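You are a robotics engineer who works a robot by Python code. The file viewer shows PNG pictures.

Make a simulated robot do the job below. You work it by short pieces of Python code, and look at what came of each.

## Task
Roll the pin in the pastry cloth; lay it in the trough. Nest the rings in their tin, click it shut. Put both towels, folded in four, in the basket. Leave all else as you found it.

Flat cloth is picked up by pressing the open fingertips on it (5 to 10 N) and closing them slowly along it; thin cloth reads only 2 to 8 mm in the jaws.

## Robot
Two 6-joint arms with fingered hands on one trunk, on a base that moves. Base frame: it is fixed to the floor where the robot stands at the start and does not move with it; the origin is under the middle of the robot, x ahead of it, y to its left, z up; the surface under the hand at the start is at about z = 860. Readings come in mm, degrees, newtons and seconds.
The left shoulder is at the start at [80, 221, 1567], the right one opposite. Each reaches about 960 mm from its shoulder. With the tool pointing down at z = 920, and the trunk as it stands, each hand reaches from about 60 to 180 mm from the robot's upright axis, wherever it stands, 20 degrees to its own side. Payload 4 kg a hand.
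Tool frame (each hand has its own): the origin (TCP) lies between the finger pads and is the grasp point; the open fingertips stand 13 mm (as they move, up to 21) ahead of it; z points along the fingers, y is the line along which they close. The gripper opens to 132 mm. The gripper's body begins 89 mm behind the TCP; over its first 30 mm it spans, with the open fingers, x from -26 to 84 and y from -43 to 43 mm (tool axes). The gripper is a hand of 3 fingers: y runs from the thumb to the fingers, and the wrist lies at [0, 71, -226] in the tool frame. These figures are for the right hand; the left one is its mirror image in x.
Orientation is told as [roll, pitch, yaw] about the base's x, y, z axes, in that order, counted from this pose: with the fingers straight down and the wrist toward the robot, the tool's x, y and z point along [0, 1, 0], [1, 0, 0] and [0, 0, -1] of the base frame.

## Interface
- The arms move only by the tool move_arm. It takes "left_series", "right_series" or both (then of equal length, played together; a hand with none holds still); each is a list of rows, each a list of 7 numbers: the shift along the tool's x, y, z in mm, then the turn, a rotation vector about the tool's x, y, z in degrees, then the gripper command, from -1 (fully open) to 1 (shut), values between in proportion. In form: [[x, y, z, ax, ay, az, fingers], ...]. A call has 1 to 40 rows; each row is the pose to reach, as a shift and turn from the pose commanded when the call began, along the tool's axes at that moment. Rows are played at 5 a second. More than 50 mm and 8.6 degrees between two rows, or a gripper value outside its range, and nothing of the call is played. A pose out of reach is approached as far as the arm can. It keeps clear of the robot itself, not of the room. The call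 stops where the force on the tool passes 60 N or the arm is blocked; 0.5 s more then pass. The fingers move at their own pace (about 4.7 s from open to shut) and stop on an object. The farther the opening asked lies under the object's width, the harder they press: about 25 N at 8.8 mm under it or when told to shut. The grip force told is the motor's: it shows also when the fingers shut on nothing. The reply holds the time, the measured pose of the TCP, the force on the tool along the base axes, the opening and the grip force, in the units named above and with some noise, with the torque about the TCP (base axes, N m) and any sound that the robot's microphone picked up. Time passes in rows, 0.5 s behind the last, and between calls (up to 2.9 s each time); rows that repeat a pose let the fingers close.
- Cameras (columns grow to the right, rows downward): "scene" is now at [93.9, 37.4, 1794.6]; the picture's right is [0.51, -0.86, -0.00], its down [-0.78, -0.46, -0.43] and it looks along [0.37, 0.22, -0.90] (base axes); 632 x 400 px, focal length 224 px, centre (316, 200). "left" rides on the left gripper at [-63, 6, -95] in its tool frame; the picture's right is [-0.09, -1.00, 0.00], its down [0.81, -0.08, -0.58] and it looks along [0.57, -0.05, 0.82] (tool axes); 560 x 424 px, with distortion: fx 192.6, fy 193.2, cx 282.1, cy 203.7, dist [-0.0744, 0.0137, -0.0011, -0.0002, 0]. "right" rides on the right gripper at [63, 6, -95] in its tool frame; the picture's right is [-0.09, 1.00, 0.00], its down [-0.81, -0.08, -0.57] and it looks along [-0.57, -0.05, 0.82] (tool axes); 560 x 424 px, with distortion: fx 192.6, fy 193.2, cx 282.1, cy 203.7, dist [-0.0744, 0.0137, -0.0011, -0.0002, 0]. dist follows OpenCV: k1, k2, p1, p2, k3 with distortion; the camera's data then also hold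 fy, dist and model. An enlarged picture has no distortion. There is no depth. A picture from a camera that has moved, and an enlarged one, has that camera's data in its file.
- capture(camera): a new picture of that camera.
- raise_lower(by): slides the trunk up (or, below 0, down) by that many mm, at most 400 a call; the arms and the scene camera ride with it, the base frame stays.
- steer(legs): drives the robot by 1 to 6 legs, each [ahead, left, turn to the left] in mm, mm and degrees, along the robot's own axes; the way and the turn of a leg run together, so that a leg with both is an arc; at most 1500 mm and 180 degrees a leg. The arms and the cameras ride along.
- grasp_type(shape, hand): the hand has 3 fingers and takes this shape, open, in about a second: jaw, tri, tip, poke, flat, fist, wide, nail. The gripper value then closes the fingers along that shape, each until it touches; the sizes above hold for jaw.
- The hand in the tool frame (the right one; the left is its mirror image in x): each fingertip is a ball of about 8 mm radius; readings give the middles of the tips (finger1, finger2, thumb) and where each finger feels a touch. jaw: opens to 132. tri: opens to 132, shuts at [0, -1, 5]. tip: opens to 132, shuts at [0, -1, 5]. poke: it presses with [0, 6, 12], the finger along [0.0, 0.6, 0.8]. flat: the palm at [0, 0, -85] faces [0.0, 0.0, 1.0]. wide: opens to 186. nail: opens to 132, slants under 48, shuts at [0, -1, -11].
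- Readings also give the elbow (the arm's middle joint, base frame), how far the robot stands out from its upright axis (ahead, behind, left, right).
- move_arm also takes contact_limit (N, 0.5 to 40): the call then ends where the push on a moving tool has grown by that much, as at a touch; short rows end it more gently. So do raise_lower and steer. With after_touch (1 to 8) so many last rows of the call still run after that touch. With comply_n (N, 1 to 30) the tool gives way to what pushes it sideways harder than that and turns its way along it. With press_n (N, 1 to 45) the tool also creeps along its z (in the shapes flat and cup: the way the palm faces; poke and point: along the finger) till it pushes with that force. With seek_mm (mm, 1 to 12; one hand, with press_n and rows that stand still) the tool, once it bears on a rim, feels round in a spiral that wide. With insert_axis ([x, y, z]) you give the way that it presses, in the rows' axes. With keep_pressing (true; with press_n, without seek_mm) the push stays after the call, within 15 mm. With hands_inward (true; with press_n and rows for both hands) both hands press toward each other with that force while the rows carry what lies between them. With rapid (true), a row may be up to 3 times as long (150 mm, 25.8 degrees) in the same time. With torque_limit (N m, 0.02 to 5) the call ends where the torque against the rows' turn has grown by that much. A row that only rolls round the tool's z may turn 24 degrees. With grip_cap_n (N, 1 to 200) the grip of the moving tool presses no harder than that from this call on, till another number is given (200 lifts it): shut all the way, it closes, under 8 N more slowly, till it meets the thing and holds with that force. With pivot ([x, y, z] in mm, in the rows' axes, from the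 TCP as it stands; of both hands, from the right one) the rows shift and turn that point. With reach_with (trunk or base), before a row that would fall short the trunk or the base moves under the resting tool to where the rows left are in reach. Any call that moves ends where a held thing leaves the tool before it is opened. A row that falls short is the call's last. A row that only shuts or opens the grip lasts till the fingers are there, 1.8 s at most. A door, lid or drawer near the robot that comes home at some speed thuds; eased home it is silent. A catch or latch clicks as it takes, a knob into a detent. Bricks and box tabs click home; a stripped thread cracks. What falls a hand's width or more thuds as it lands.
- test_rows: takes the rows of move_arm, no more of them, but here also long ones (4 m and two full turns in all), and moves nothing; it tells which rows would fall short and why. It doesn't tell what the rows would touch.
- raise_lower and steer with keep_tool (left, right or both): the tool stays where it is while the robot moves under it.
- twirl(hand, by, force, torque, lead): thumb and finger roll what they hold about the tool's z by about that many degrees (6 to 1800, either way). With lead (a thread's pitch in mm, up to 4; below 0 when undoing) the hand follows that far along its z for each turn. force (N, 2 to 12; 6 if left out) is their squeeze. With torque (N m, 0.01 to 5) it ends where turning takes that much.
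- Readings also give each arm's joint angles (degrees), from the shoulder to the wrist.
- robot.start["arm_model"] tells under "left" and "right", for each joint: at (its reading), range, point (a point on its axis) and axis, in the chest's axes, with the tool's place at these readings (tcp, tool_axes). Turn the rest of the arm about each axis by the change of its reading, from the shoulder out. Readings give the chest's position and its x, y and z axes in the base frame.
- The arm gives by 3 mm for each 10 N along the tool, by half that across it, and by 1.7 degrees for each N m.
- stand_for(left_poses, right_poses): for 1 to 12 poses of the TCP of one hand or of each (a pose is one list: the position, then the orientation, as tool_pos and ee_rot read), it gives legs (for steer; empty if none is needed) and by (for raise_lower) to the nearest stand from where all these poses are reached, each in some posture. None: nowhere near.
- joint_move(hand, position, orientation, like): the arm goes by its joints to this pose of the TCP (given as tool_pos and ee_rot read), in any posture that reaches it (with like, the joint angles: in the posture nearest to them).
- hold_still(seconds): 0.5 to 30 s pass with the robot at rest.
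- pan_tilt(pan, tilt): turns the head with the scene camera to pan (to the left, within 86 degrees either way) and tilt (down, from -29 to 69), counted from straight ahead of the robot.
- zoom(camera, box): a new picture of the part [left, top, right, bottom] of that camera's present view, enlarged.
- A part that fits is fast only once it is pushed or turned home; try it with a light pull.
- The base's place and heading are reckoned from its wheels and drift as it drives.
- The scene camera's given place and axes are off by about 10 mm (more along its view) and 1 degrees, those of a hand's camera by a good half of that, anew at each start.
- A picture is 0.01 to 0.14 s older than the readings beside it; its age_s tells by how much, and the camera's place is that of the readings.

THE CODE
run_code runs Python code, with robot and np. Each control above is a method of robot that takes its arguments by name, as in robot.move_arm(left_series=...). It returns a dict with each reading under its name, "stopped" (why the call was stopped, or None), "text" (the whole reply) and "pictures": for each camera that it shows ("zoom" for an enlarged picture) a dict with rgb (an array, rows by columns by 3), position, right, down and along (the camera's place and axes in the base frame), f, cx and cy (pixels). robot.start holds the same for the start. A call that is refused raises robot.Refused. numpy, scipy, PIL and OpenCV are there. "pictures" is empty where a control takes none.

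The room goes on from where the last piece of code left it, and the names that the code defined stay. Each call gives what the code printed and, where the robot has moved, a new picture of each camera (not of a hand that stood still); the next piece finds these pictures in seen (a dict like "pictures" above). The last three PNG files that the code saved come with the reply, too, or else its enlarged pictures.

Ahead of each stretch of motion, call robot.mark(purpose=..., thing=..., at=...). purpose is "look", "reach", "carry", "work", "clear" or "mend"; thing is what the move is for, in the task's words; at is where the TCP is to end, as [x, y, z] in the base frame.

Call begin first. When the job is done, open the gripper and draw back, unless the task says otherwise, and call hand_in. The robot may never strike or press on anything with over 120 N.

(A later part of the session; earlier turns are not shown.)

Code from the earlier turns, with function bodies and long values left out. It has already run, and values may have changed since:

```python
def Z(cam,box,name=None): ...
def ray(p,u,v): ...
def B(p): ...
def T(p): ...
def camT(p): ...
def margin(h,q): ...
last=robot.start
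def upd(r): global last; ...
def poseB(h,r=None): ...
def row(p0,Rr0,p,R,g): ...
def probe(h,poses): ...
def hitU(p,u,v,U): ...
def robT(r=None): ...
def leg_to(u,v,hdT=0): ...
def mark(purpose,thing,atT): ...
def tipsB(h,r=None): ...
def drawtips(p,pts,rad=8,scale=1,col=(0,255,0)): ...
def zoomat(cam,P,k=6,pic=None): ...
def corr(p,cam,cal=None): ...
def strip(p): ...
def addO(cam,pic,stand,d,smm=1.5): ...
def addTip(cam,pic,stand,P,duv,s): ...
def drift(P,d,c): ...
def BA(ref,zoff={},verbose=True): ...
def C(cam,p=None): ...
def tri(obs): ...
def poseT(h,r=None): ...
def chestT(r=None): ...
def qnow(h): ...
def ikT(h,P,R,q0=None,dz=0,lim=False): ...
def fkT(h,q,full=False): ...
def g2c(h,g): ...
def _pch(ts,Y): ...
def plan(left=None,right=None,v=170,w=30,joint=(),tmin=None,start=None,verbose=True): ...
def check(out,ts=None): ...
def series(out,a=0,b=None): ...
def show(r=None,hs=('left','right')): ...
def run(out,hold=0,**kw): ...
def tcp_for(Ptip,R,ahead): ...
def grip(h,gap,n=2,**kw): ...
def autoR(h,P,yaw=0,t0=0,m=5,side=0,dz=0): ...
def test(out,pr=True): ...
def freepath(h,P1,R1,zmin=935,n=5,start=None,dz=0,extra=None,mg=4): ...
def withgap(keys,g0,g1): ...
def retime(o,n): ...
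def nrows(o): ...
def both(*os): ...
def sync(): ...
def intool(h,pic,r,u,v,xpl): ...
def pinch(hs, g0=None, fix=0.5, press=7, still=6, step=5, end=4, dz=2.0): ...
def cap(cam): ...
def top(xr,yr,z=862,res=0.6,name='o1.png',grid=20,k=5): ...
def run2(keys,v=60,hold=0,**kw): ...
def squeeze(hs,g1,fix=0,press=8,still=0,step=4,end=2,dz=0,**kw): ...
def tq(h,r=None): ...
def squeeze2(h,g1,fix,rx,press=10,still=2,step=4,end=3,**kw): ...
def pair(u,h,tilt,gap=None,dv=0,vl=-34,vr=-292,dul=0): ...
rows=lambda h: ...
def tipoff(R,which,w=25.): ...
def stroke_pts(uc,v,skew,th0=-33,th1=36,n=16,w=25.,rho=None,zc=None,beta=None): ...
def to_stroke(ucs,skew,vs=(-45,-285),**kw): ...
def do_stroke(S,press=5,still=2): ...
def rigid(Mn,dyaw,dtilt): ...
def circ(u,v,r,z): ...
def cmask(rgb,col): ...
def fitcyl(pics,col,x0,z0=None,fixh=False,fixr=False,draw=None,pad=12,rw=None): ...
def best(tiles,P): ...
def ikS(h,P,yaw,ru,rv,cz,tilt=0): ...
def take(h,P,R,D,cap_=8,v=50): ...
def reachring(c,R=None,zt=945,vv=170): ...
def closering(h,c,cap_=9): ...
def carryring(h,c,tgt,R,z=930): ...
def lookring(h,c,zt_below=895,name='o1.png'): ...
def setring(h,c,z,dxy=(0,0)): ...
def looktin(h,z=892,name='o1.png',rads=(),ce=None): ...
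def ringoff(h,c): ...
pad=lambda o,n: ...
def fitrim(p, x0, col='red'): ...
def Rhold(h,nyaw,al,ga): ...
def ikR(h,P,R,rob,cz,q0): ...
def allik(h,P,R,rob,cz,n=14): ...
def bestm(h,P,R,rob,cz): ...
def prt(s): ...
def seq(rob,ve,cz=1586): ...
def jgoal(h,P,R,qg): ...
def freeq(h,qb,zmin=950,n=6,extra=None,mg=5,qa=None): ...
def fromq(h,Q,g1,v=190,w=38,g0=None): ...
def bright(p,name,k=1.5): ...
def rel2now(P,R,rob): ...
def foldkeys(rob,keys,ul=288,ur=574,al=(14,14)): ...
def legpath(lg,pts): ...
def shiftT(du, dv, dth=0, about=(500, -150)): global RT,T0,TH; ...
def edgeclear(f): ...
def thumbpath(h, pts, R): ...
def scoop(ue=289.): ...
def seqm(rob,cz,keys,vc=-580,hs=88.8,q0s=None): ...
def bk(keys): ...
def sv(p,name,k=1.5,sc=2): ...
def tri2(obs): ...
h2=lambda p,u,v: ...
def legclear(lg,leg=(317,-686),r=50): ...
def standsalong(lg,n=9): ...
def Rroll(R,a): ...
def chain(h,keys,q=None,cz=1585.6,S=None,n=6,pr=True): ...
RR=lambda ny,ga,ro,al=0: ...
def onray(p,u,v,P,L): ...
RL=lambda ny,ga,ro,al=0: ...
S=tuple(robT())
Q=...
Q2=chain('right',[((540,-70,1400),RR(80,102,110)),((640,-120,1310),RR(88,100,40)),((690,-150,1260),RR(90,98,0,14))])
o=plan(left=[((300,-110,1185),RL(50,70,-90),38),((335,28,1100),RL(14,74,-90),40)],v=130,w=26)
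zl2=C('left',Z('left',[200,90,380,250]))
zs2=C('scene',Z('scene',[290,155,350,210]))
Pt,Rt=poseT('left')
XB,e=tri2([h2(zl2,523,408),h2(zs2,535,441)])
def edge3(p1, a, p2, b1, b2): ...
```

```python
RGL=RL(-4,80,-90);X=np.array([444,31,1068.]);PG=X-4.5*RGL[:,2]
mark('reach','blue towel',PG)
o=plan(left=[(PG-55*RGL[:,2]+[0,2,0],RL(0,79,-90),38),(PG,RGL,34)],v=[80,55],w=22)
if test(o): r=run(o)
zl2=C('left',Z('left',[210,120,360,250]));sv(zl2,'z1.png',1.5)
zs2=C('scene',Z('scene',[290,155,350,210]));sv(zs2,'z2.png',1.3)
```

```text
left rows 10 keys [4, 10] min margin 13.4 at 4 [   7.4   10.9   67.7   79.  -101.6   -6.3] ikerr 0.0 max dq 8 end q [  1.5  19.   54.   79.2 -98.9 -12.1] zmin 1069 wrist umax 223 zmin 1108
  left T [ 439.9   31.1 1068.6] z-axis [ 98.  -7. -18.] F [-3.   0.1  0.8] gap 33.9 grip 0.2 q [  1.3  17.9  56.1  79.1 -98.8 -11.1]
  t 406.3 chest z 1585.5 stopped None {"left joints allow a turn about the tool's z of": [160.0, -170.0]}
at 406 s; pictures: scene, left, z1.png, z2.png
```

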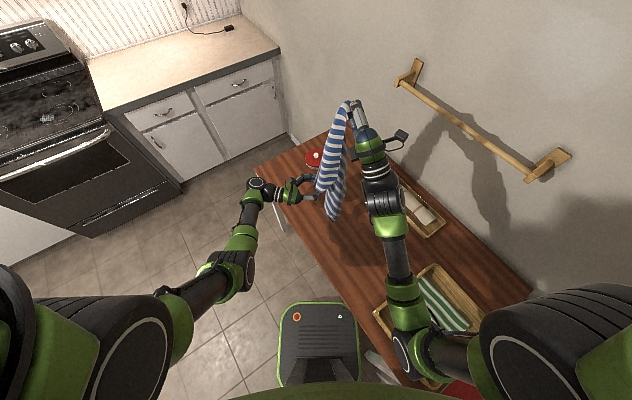

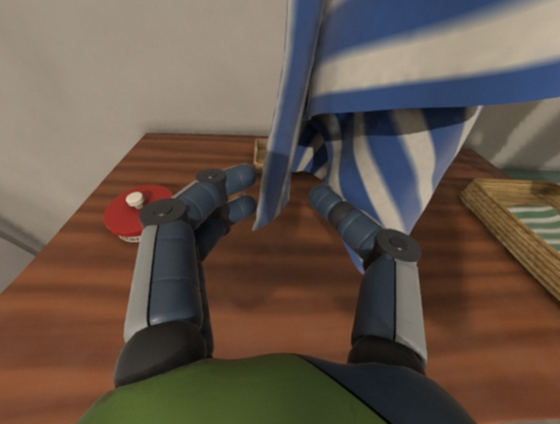

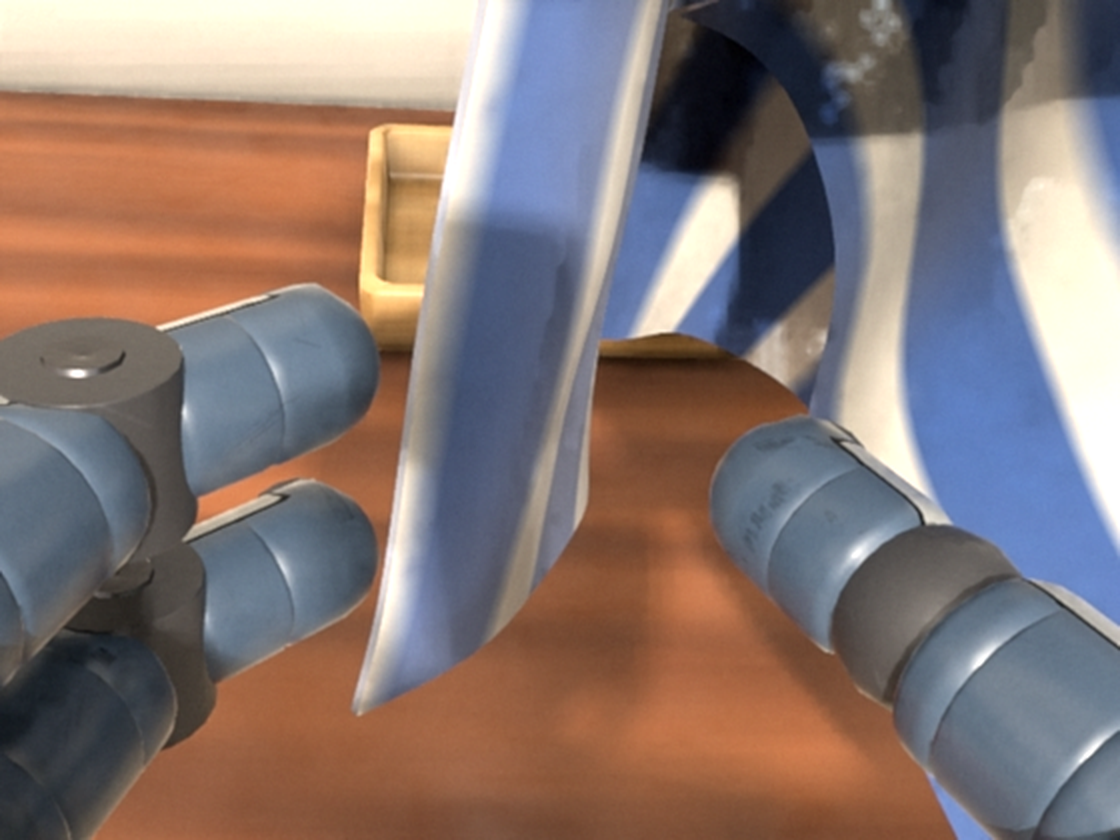

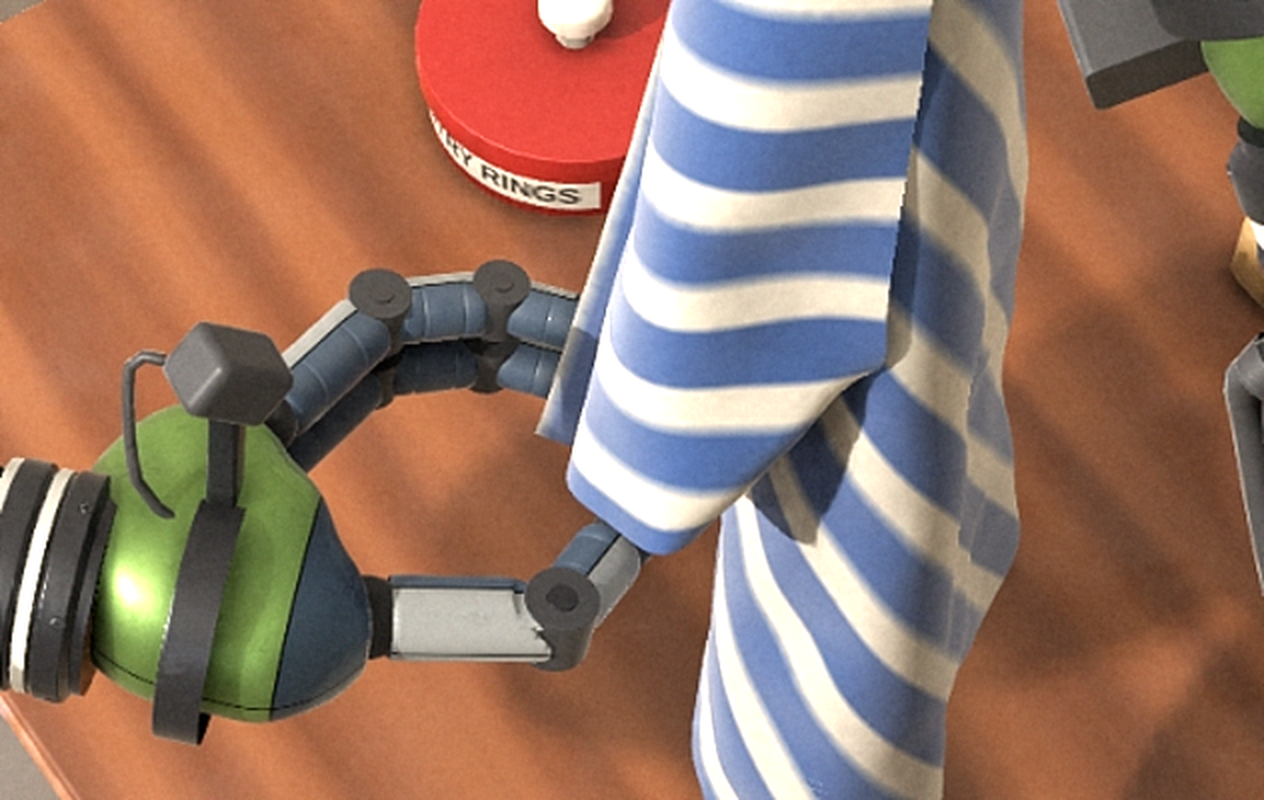

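```python
Pt,Rt=poseT('left')
XB,e=tri2([h2(zl2,358,713),h2(zs2,536,433)]);t=Rt.T@(XB-Pt);print(XB,e,'tool',t.round())
for a in[(400,450),(430,270)]:
    X=edge3(zl2,a,zs2,(536,433),(620,180));print('long',X.round(),(Rt.T@(X-Pt)).round())
```

```text
[ 426.7   46.8 1052.2] [[-0.5, -0.8], [-0.1, 0.3]] tool [ 19.  15. -11.]
long [ 431.   43. 1083.] [-13.  11. -12.]
long [ 433.   41. 1100.] [-30.   9. -13.]
at 406 s; pictures: none, as the robot has not moved
```

```python
P2=Pt+Rt@np.array([-1,4,4]);mark('reach','blue towel',P2)
o=plan(left=[(P2,RGL,20),(P2,RGL,0)],v=30)
r=run(o,hold=3)
zl2=C('left',Z('left',[210,120,360,250]));sv(zl2,'z1.png',1.5)
```

```text
left rows 7 keys [3, 7] min margin 16.2 at 1 [  1.5  19.1  54.   79.1 -98.8 -12. ] ikerr 0.0 max dq 1 end q [  1.3  19.9  52.6  79.2 -98.6 -12.5] zmin 1069 wrist umax 228 zmin 1108
  left T [ 444.1   35.1 1069. ] z-axis [ 98.  -7. -17.] F [-3.  -0.6  1.4] gap 4.8 grip 25.0 q [  1.2  19.2  53.9  79.5 -98.7 -11.9]
  t 409.8 chest z 1585.5 stopped None {'left_mean force': [-2.78, -1.9, 0.97], 'right_mean force': [-0.55, -1.41, 0.71], "left joints allow a turn about the tool's z of": [160.0, -170.0]}
at 411 s; pictures: scene, left, z1.png
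```

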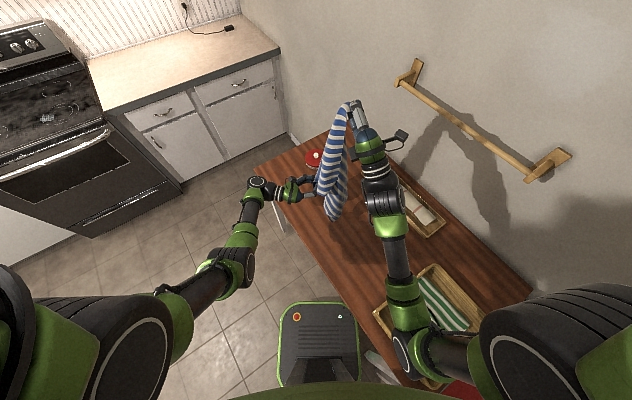

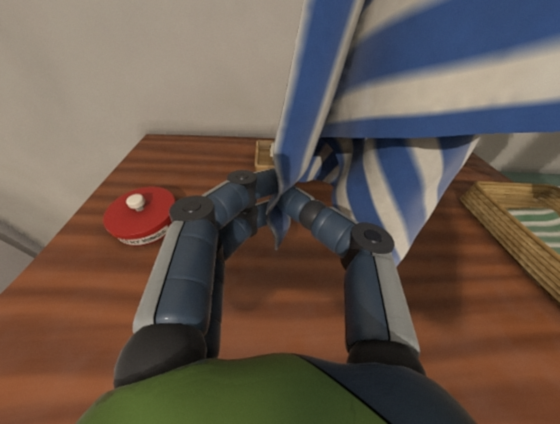

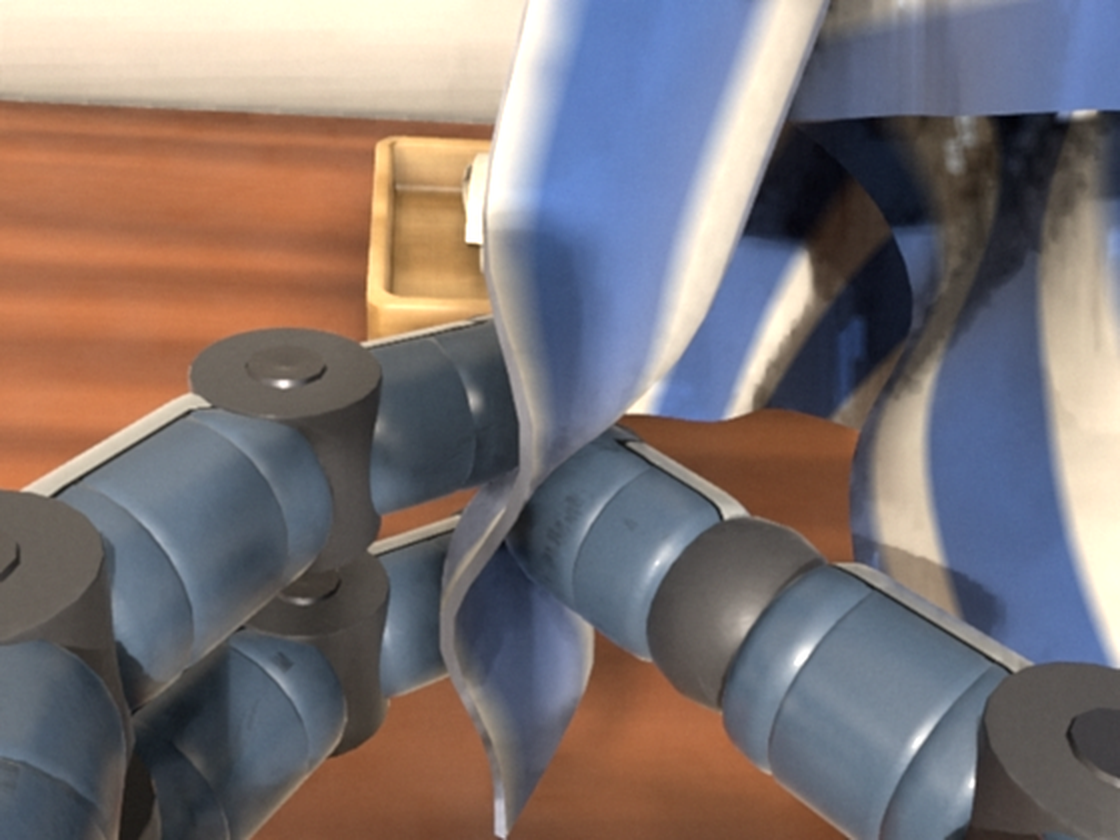

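```python
mark('work','blue towel',(470,-90,1275))
o=plan(left=[((385,10,1160),RL(20,84,-72),None),((320,-40,1240),RL(52,92,-38,4),None),((272,-90,1275),RL(90,102,0,12),None)],
       right=[((535,-55,1440),RR(76,101,112,5),None),((610,-75,1360),RR(84,100,58,14),None),((672,-90,1275),RR(90,100,0,24),None)],v=120,w=29)
if test(o): r=run(o,hold=3)
zs2=C('scene',Z('scene',[250,120,450,270]));sv(zs2,'z2.png',1.3)
```

```text
left rows 30 keys [9, 19, 30] min margin 11.0 at 22 [-42.2 -27.9 136.  -25.8 -57.   59.5] ikerr 0.0 max dq 13 end q [-64.5 -17.1 127.2 -62.7 -98.   68.6] zmin 1069 wrist umax 227 zmin 1107
right rows 30 keys [9, 19, 30] min margin 10.2 at 21 [  24.4   14.   102.6   76.5 -104.8  -21.5] ikerr 0.0 max dq 9 end q [ 28.3  17.5  90.5  58.8 -94.  -76.1] zmin 1275 wrist umax 764 zmin 1309
  left T [ 273.2  -91.5 1274.1] z-axis [21. 96. 21.] F [-1.2  1.   3. ] gap 3.8 grip 24.6 q [-65.6 -16.9 126.8 -63.4 -98.7  69.4]
  right T [ 673.3  -90.2 1275. ] z-axis [-41.  90.  16.] F [-4.3 -3.7  3.3] gap 1.6 grip 24.8 q [ 28.7  17.4  90.9  59.  -94.3 -76.6]
  t 418.4 chest z 1585.5 stopped None {'left_mean force': [-1.34, 0.94, 2.37], 'right_mean force': [-2.25, -4.96, 3.15], "left joints allow a turn about the tool's z of": [30.0, -90.0], "right joints allow a turn about the tool's z of": [40.0, -80.0]}
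at 419 s; pictures: scene, right, left, z2.png
```

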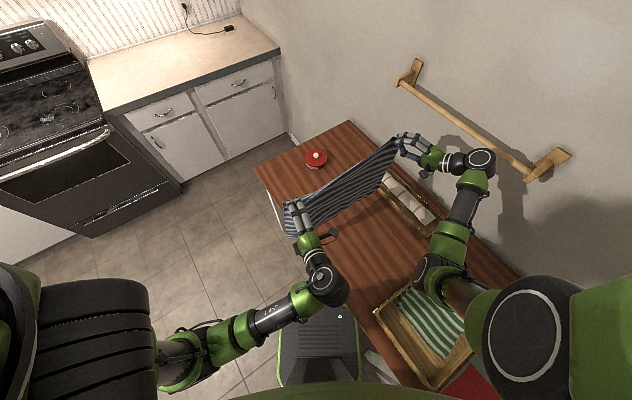

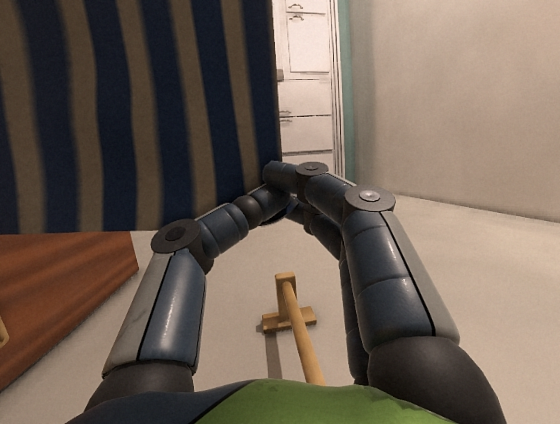

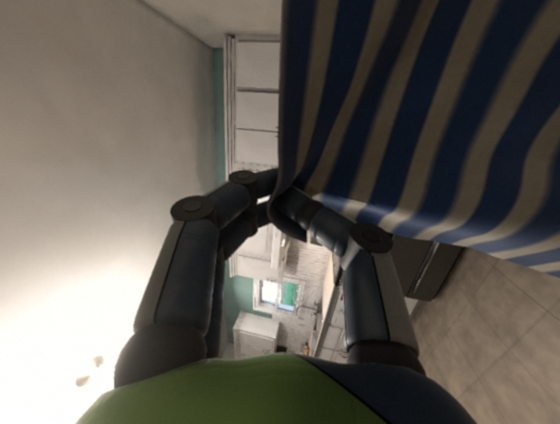

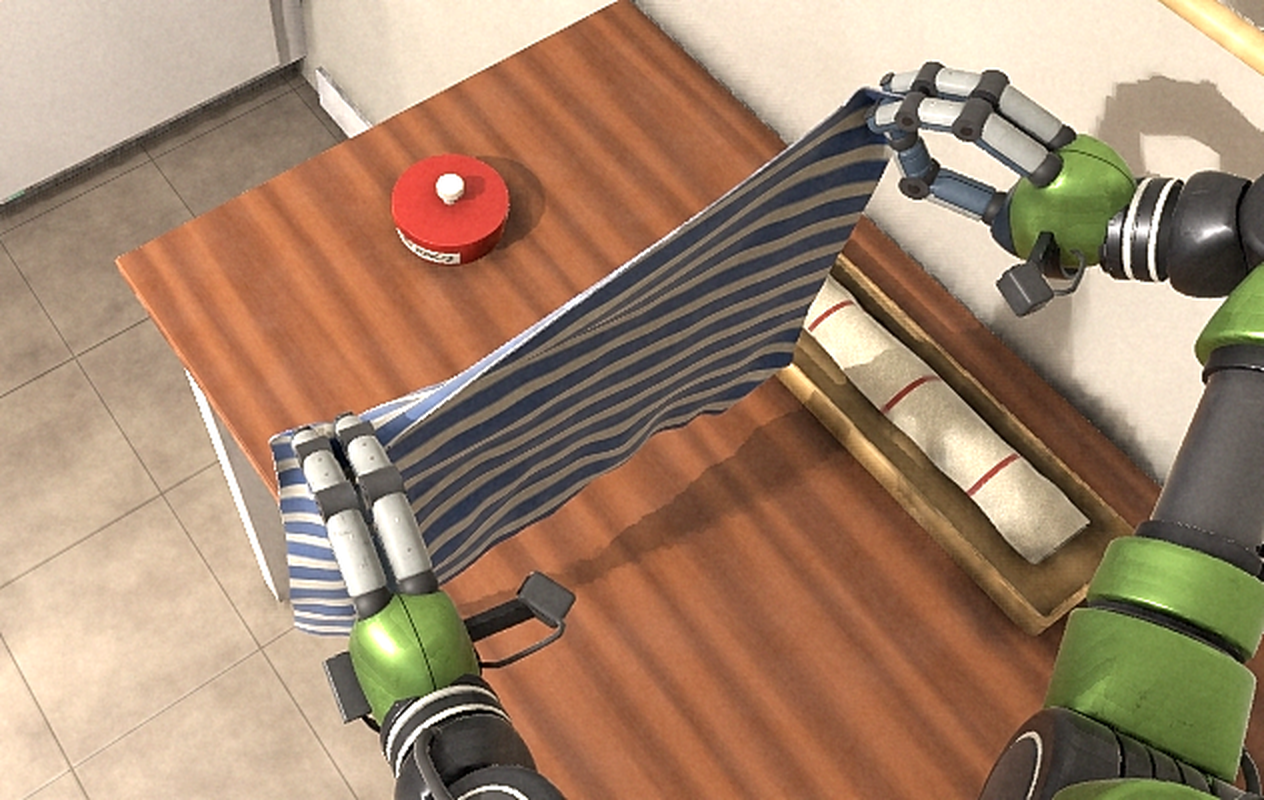

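```python
zr10=C('right',Z('right',[240,140,360,250]));sv(zr10,'z1.png',2.6)
zs3=C('scene',Z('scene',[380,125,420,160]));sv(zs3,'z2.png',1.4)
for L in(315,330):
    print('A',onray(zs2,791/2,366/2,poseT('right')[0],L)[1],'D',onray(zs2,294/2,630/2,poseT('left')[0],L)[1])
print(last['text'][-900:])
```

```text
A [695. -91. 961.] D [228. -56. 964.]
A [704. -86. 946.] D [229. -50. 950.]
26.8, -63.4, -98.7, 69.4]
left_elbow: [-8.0, -277.0, 1216.0]
right_tool_pos: [647.5, 179.0, 1275.0]
right_ee_rot: [-153.5, -79.8, -70.3]
right_contact_force: [-2.6, -5.0, 3.3]
right_mean force: [-2.25, -4.96, 3.15]
right_torque: [-0.41, -0.33, -0.32]
right_finger_gap: 1.6
right_gripper_force: 24.8
right_shape: jaw
right_fingertips: [[11.9, 1.4, 2.2], [-12.5, 5.6, 4.6], [0.5, -0.5, -0.3]]
right_joint angles: [28.7, 17.4, 0.0, 90.9, 59.0, -94.3, -76.6]
right_elbow: [592.0, -243.0, 1239.0]
left joints allow a turn about the tool's z of: [30.0, -90.0]
right joints allow a turn about the tool's z of: [40.0, -80.0]
trunk travel left (down, up): [-838.0, 2.0]
robot x, y, heading: [263.3, -389.0, 77.7]
stands out: [660.0, 290.0, 360.0, 520.0]
chest position: [264.1, -383.7, 1585.5]
chest axes: [[0.211, 0.9775, -0.0017], [-0.9775, 0.211, 0.0008], [0.0011, 0.0015, 1.0]]
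head pan, tilt: [0.0, 60.0]
at 420 s; pictures: z1.png, z2.png
```

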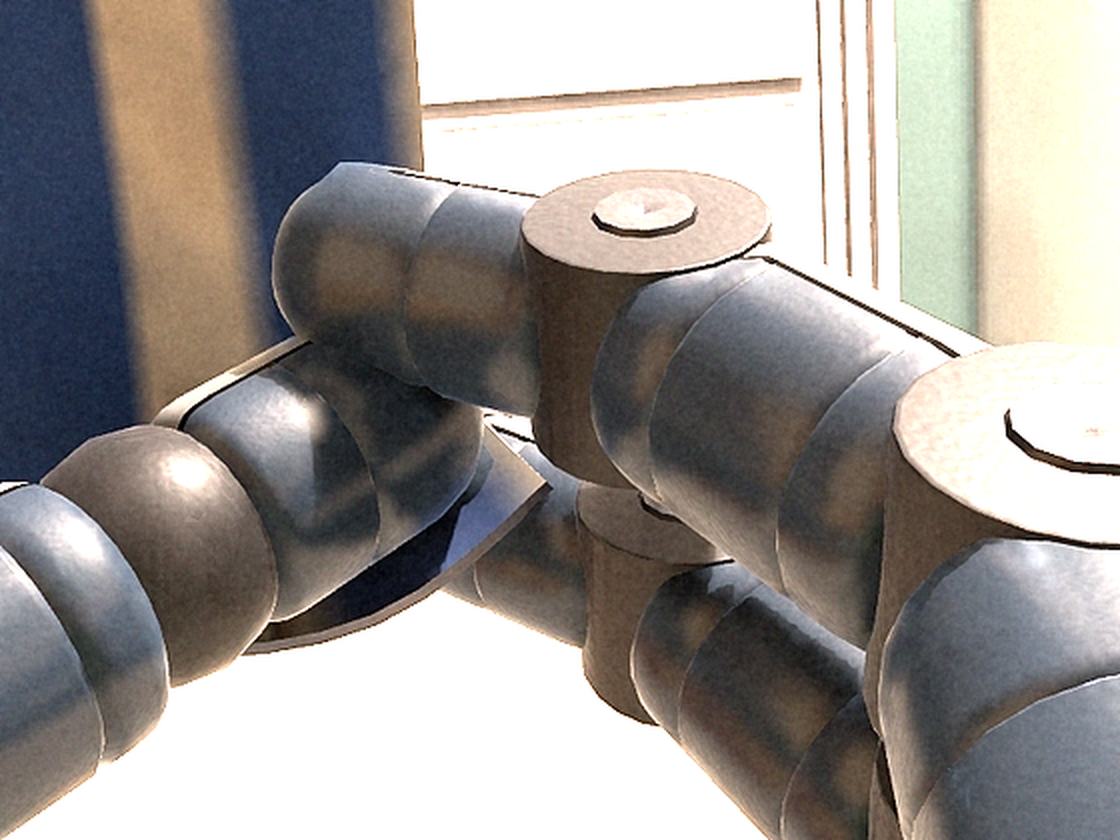

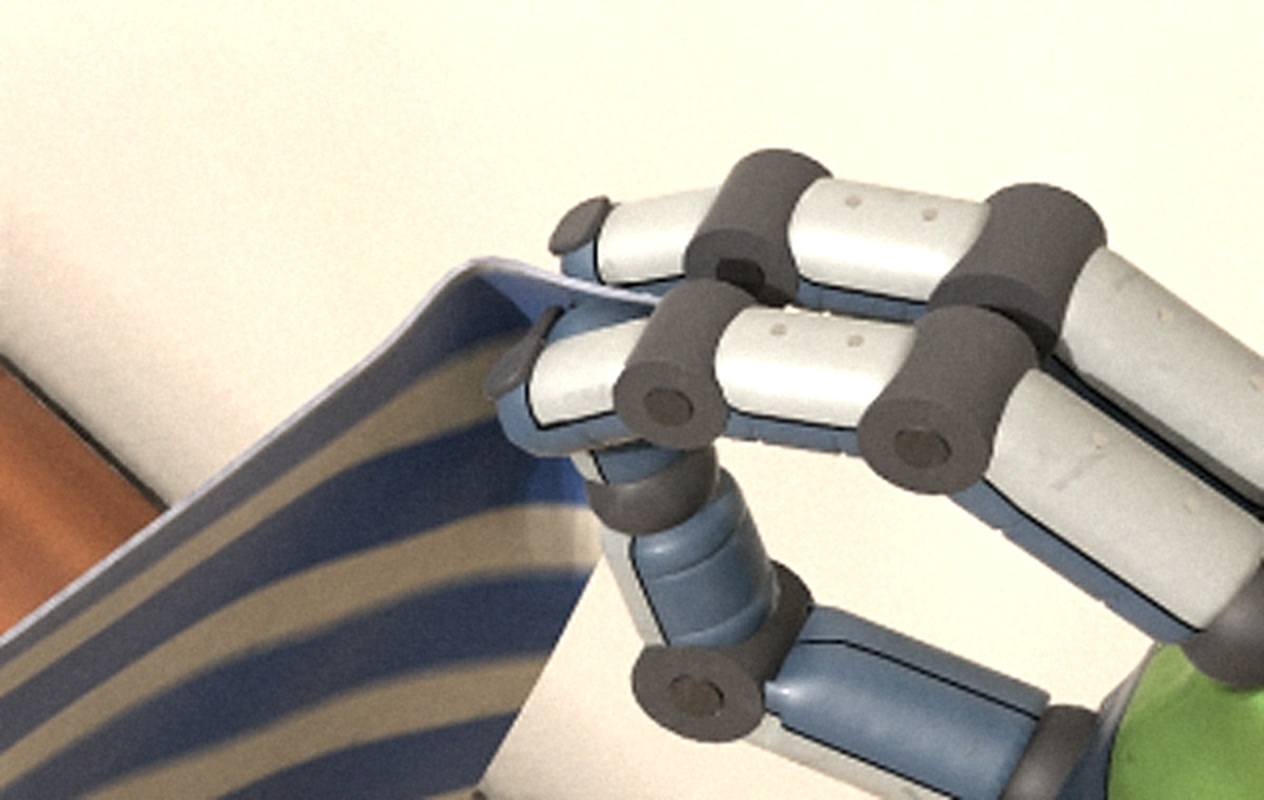

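```python
S=tuple(robT())
KS=[(-100,1195,100),(-72,1165,94),(-5,1130,82),(65,1085,70),(110,1035,60),(70,1000,52),(10,950,42),(-40,900,32),(-58,880,27),(-100,950,32)]
for cz in(1505,1480):
  for h,u,al in(('left',296,12),('right',688,24)):
    q=qnow(h);L=[]
    for v,z,ga in KS:
        q,e=ikR(h,(u,v,z),Rhold(h,90,al,ga),S,cz,q);L.append((int(e),int(margin(h,q)),int(q[2]),int(q[4])))
    print(cz,h,L)
```

```text
1505 left [(0, 14, 125, -100), (0, 19, 124, -95), (0, 21, 125, -90), (0, 25, 119, -89), (0, 25, 110, -89), (0, 22, 109, -92), (0, 21, 107, -93), (0, 22, 102, -92), (0, 22, 99, -92), (0, 16, 114, -98)]
1505 right [(0, 19, 88, -95), (0, 21, 83, -93), (0, 22, 73, -92), (0, 27, 51, -87), (19, 0, 1, -67), (11, 27, 34, -87), (20, 13, 15, -82), (31, 13, 15, -86), (39, 13, 15, -88), (0, 8, 50, -106)]
1480 left [(0, 12, 128, -102), (0, 16, 128, -98), (0, 18, 128, -94), (0, 21, 122, -93), (0, 21, 113, -93), (0, 18, 112, -96), (0, 17, 111, -97), (0, 18, 106, -96), (0, 18, 103, -96), (0, 12, 118, -102)]
1480 right [(0, 18, 91, -96), (0, 18, 86, -96), (0, 19, 76, -95), (0, 23, 55, -91), (8, 10, 12, -75), (0, 9, 11, -78), (0, 0, 2, -77), (7, 19, 31, -95), (18, 18, 27, -96), (0, 3, 56, -111)]
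at 420 s; pictures: none, as the robot has not moved
```

```python
def scan(cz,dv,alr,ny=90,ul=296,ur=688,KS=KS):
  for h,u,al in(('left',ul,8),('right',ur,alr)):
    q=qnow(h);L=[]
    for v,z,ga in KS:
        q0=q.copy();q0[2]=max(q0[2],60)
        q,e=ikR(h,(u,v+dv,z),Rhold(h,ny,al,ga),S,cz,q0);L.append((int(e),int(q[2]),int(q[4])))
    print(cz,dv,alr,h,L)
KS=[(-100,1195,102),(-72,1165,96),(-5,1130,85),(60,1085,74),(100,1040,66),(65,1000,56),(10,950,46),(-40,900,38),(-58,880,33),(-100,950,40)]
for cz,dv,alr in[(1505,-30,10),(1480,-20,14),(1460,-20,14),(1480,-40,14)]: scan(cz,dv,alr,KS=KS)
```

```text
1505 -30 10 left [(0, 120, -106), (0, 121, -102), (0, 122, -95), (0, 118, -90), (0, 112, -88), (0, 110, -92), (0, 108, -92), (0, 103, -90), (0, 101, -89), (0, 114, -96)]
1505 -30 10 right [(0, 100, -87), (0, 97, -86), (0, 89, -85), (0, 75, -83), (0, 60, -80), (0, 59, -85), (0, 58, -90), (0, 55, -90), (0, 51, -91), (0, 77, -102)]
1480 -20 14 left [(0, 124, -107), (0, 124, -103), (0, 125, -97), (0, 121, -93), (0, 114, -91), (0, 113, -95), (0, 111, -96), (0, 107, -94), (0, 104, -94), (0, 117, -100)]
1480 -20 14 right [(0, 100, -90), (0, 96, -90), (0, 88, -89), (0, 73, -87), (0, 57, -83), (0, 56, -89), (0, 56, -94), (0, 53, -95), (0, 49, -95), (0, 76, -107)]
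1460 -20 14 left [(0, 126, -108), (0, 127, -105), (0, 128, -100), (0, 123, -96), (0, 117, -95), (0, 116, -99), (0, 114, -100), (0, 110, -97), (0, 108, -97), (0, 120, -104)]
1460 -20 14 right [(0, 102, -92), (0, 98, -92), (0, 90, -92), (0, 76, -90), (0, 60, -86), (0, 59, -92), (0, 60, -97), (0, 58, -98), (0, 54, -99), (0, 79, -110)]
1480 -40 14 left [(0, 123, -110), (0, 124, -106), (0, 125, -99), (0, 122, -95), (0, 116, -92), (0, 115, -96), (0, 112, -97), (0, 108, -93), (0, 105, -93), (0, 118, -100)]
1480 -40 14 right [(0, 101, -92), (0, 98, -92), (0, 90, -91), (0, 77, -89), (0, 62, -86), (0, 61, -91), (0, 61, -96), (0, 58, -97), (0, 55, -97), (0, 79, -108)]
at 420 s; pictures: none, as the robot has not moved
```

```python
UB=dict(left=296,right=687);AB=dict(left=8,right=13)
def fk2(keys): return {h:[((UB[h],v,z),Rhold(h,90,AB[h],ga),None) for v,z,ga in keys] for h in UB}
mark('work','blue towel',(491,80,1040))
o=plan(**fk2([(-122,1275,102)]),v=50)
if test(o):
    r=run(o)
    r=upd(robot.raise_lower(by=-78));show()
    o=plan(**fk2([(-85,1170,96),(-22,1132,85),(42,1085,74),(82,1040,66)]),v=[80,120,120,100])
    if test(o): r=run(o)
ts=top((200,780),(-220,220),z=863,res=0.7,name='o1.png',k=5)
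```

```text
left rows 4 keys [4] min margin 9.4 at 4 [ -69.6  -10.   121.1  -65.3 -105.6   72.3] ikerr 0.0 max dq 3 end q [ -69.6  -10.   121.1  -65.3 -105.6   72.3] zmin 1274 wrist umax 265 zmin 1296
right rows 4 keys [4] min margin 22.0 at 1 [ 28.8  16.5  91.6  58.8 -93.  -75.6] ikerr 0.0 max dq 3 end q [ 31.9  10.6  98.3  59.2 -88.4 -70.6] zmin 1275 wrist umax 765 zmin 1298
  left T [ 295.6 -122.  1275. ] z-axis [14. 97. 21.] F [-3.2  1.4  2.5] gap 3.8 grip 25.1 q [ -70.4   -9.9  121.   -65.8 -106.3   72.3]
  right T [ 687.5 -121.3 1275.4] z-axis [-22.  95.  20.] F [-1.7 -3.2  2.8] gap 1.6 grip 24.4 q [ 32.3  10.5  98.7  59.4 -89.1 -70.1]
  t 421.5 chest z 1585.5 stopped None {"left joints allow a turn about the tool's z of": [10.0, -90.0], "right joints allow a turn about the tool's z of": [60.0, -90.0]}
  left T [ 295.7 -122.6 1197.6] z-axis [14. 97. 21.] F [-3.1  1.1  2.6] gap 3.8 grip 25.0 q [ -70.5   -9.9  121.1  -65.9 -106.5   72.2]
  right T [ 687.1 -119.7 1197.9] z-axis [-22.  95.  20.] F [-1.6 -3.1  3. ] gap 1.6 grip 25.2 q [ 32.1  10.5  98.8  59.3 -89.  -69.9]
  t 423.4 chest z 1507.4 stopped None {}
left rows 15 keys [3, 7, 11, 15] min margin 10.2 at 1 [ -68.4  -10.3  121.3  -64.  -104.8   72. ] ikerr 0.0 max dq 4 end q [-23.3  -3.8 110.8 -17.7 -87.4  48.7] zmin 1040 wrist umax 265 zmin 1195
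right rows 15 keys [3, 7, 11, 15] min margin 26.8 at 1 [ 30.9  11.2  97.6  57.9 -88.2 -69.6] ikerr 0.0 max dq 6 end q [  8.3  36.9  53.3  24.6 -79.1 -55.6] zmin 1040 wrist umax 738 zmin 1194
  left T [ 296.5   82.7 1039.2] z-axis [ 14.  90. -40.] F [-1.5  0.2  2.3] gap 3.5 grip 25.0 q [-23.8  -4.2 111.4 -17.9 -87.5  49.3]
  right T [ 687.7   82.  1040.1] z-axis [-22.  89. -40.] F [-0.5 -3.1  1.4] gap 1.6 grip 25.2 q [  8.6  36.   55.4  24.5 -80.  -55.6]
  t 428.2 chest z 1507.4 stopped None {"left joints allow a turn about the tool's z of": [240.0, -90.0], "right joints allow a turn about the tool's z of": [50.0, -90.0]}
at 428 s; pictures: scene, right, left, o1.png
```

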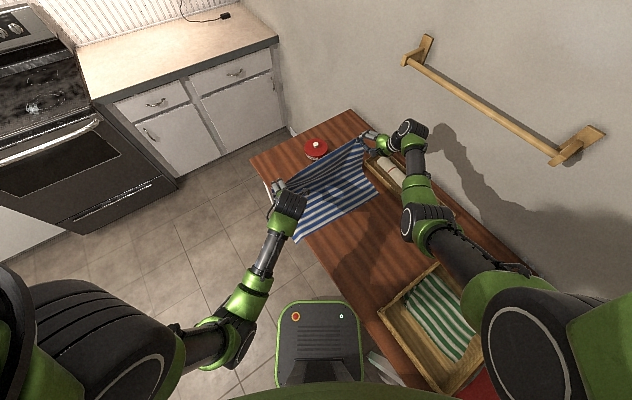

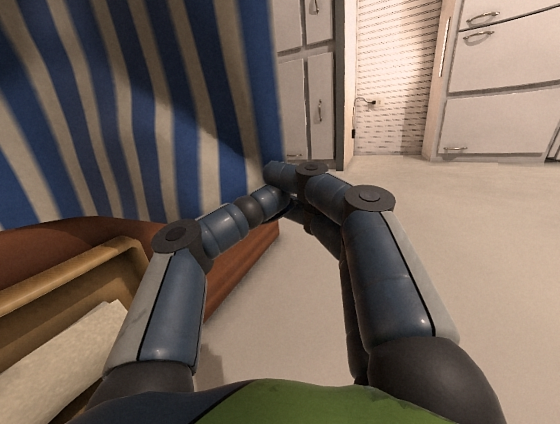

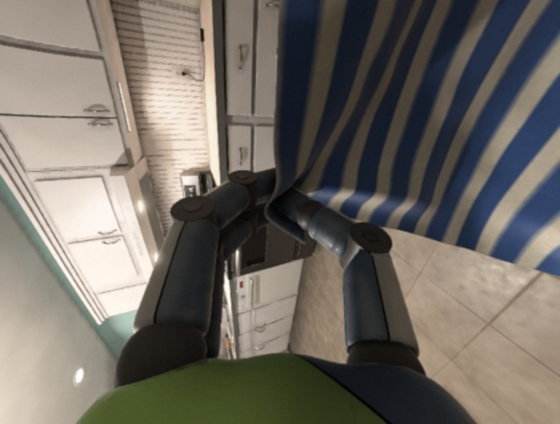

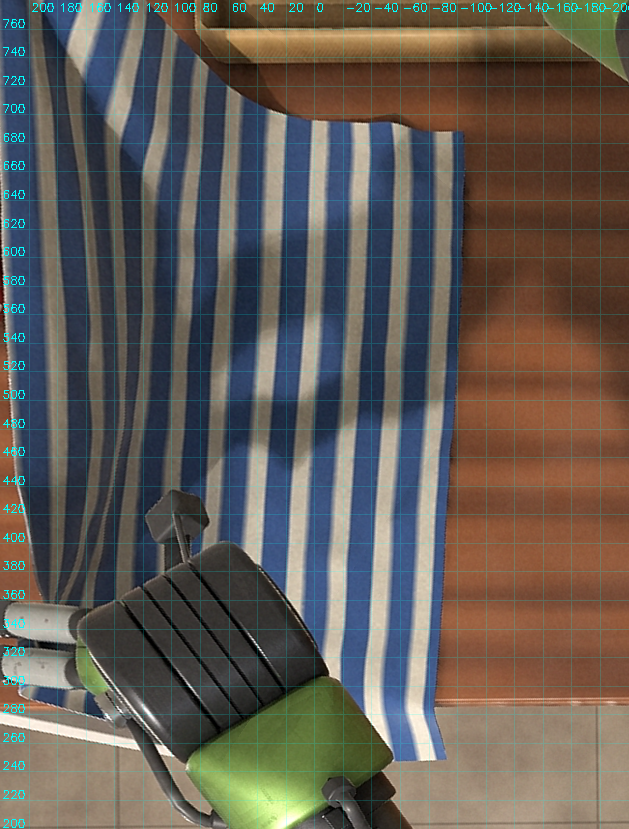

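```python
mark('work','blue towel',(479,-77,880))
L_=[(291,48,1000,56),(286,-6,950,46),(283,-45,900,37),(282,-57,880,31)]
R_=[(683,36,1000,56),(679,-30,950,46),(677,-80,900,38),(676,-97,879,33)]
o=plan(left=[((u,v,z),Rhold('left',90,8,ga),None) for u,v,z,ga in L_],right=[((u,v,z),Rhold('right',90,13,ga),None) for u,v,z,ga in R_],v=[90,110,100,55])
if test(o): r=run(o)
ts=top((200,780),(-220,220),z=866,res=0.7,name='o1.png',k=5)
```

```text
left rows 15 keys [4, 8, 12, 15] min margin 22.6 at 7 [-25.5  -7.3 109.1  -3.8 -92.4  53.7] ikerr 0.0 max dq 3 end q [-24.8  -7.9 100.4  11.2 -91.9  54.8] zmin 880 wrist umax 264 zmin 1108
right rows 15 keys [4, 8, 12, 15] min margin 21.7 at 15 [ 12.4  28.   52.8   1.1 -93.3 -54.4] ikerr 0.0 max dq 2 end q [ 12.4  28.   52.8   1.1 -93.3 -54.4] zmin 879 wrist umax 738 zmin 1102
  left T [281.4 -57.3 879.7] z-axis [ 14.  51. -85.] F [1.  1.2 0.5] gap 3.2 grip 25.4 q [-25.4  -8.3 100.9  10.9 -91.8  55.3]
  right T [675.5 -96.9 878.7] z-axis [-23.  53. -81.] F [-2.5 -1.9  2. ] gap 1.0 grip 25.7 q [ 12.7  27.4  53.9   1.5 -93.7 -54.8]
  t 432.1 chest z 1507.4 stopped None {"left joints allow a turn about the tool's z of": [240.0, -90.0], "right joints allow a turn about the tool's z of": [60.0, -110.0]}
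at 432 s; pictures: scene, right, left, o1.png
```

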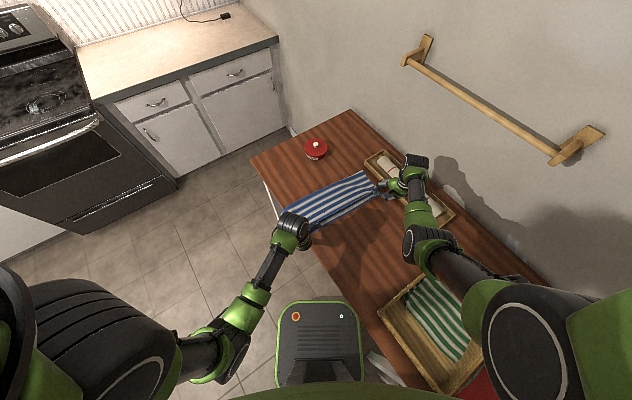

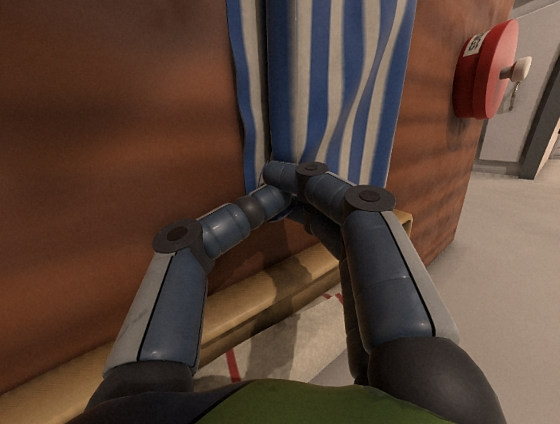

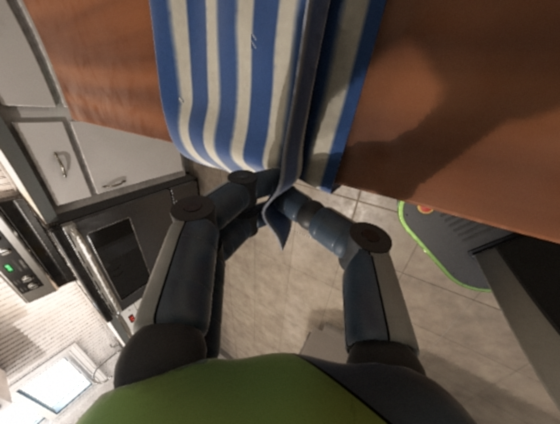

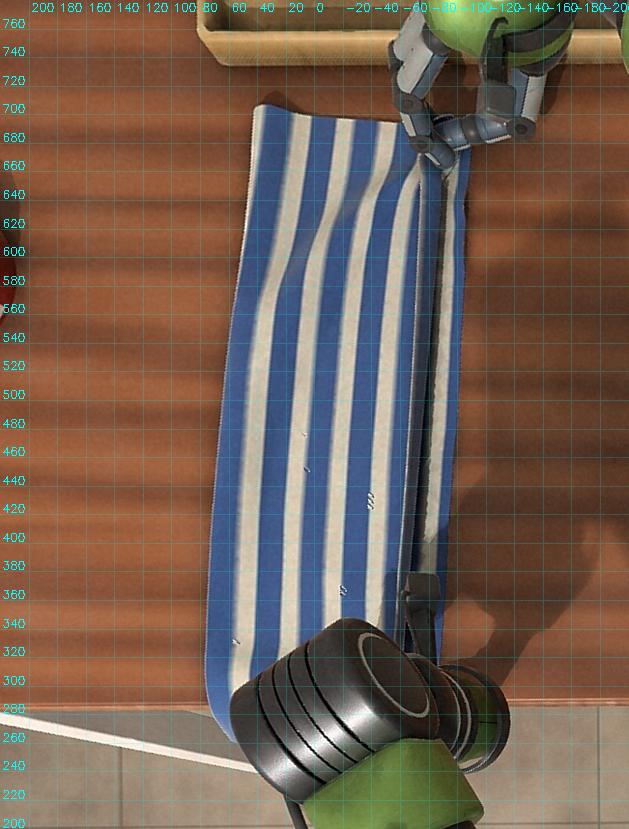

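```python
mark('clear','blue towel',(479,-125,955))
K={}
for h,P,al,ga in(('left',(282,-57,880),8,31),('right',(676,-97,879),13,33)):
    P=np.array(P,float);R=Rhold(h,90,al,ga);s=1 if h=='left' else 0.6
    K[h]=[(P+[0,-9*s,5*s],R,24),(P+[0,-22*s,15],R,44),(P+[0 if h=='left' else -25,-45,78],Rhold(h,90 if h=='left' else 84,al,ga+12),44)]
o=plan(**K,v=[40,40,110])
if test(o): r=run(o)
ts=top((200,780),(-220,220),z=866,res=0.7,name='o1.png',k=5)
```

```text
left rows 13 keys [5, 9, 13] min margin 19.4 at 13 [-40.2 -13.3 115.5  -0.8 -95.6  69. ] ikerr 0.0 max dq 4 end q [-40.2 -13.3 115.5  -0.8 -95.6  69. ] zmin 880 wrist umax 251 zmin 1108
right rows 13 keys [5, 9, 13] min margin 11.9 at 13 [  17.9   11.    88.    10.1 -103.1  -53. ] ikerr 0.0 max dq 10 end q [  17.9   11.    88.    10.1 -103.1  -53. ] zmin 879 wrist umax 727 zmin 1101
  left T [ 281.7 -101.5  958.5] z-axis [ 14.  67. -73.] F [-2.   0.6  1.1] gap 43.2 grip 0.0 q [-40.7 -13.5 116.   -1.  -95.8  69.4]
  right T [ 651.2 -141.9  956.6] z-axis [-15.  71. -69.] F [-0.4 -2.3  1. ] gap 43.8 grip 0.0 q [  18.3   10.7   88.5   10.1 -103.3  -53.5]
  t 435.4 chest z 1507.4 stopped None {"left joints allow a turn about the tool's z of": [30.0, -90.0], "right joints allow a turn about the tool's z of": [40.0, -110.0]}
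at 435 s; pictures: scene, right, left, o1.png
```

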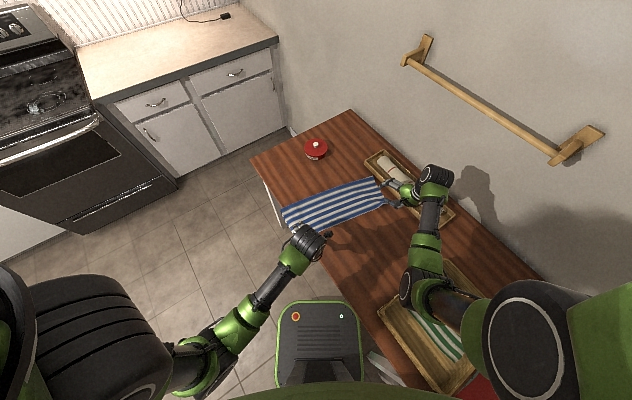

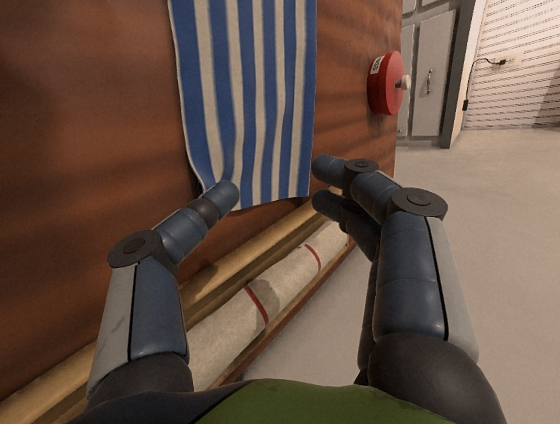

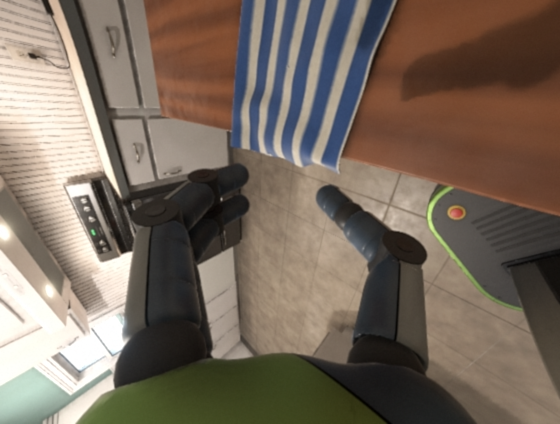

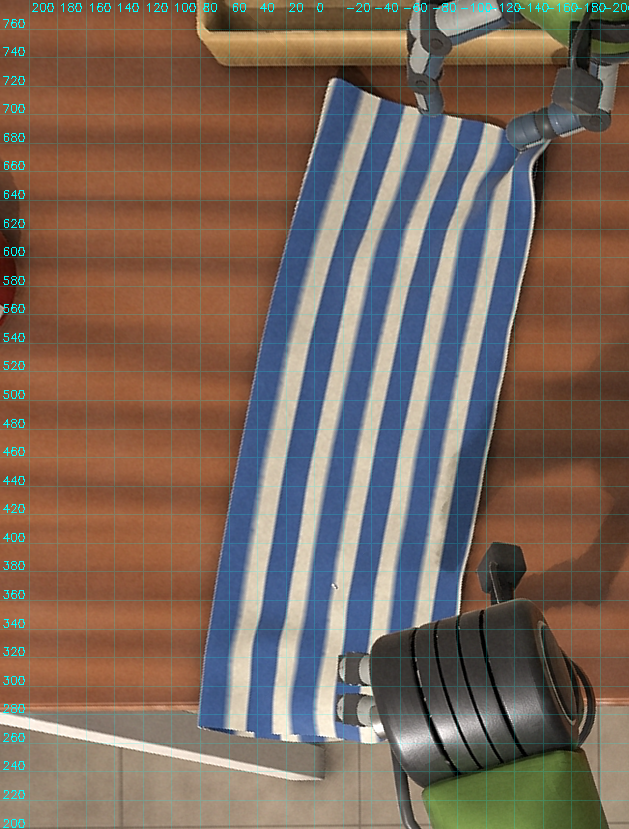

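```python
zr10=C('right',Z('right',[150,130,310,260]));sv(zr10,'z1.png',1.8)
zs3=C('scene',Z('scene',[365,175,415,220]));sv(zs3,'z2.png',1.4)
print([T(t).round() for t in tipsB('right')]);print([k for k in last if 'touch' in k],[l for l in last['text'].split('\n') if 'touch' in l])
```

```text
[array([ 641., -118.,  976.]), array([ 664., -116.,  973.]), array([ 648., -161.,  932.])]
[] []
at 435 s; pictures: z1.png, z2.png
```

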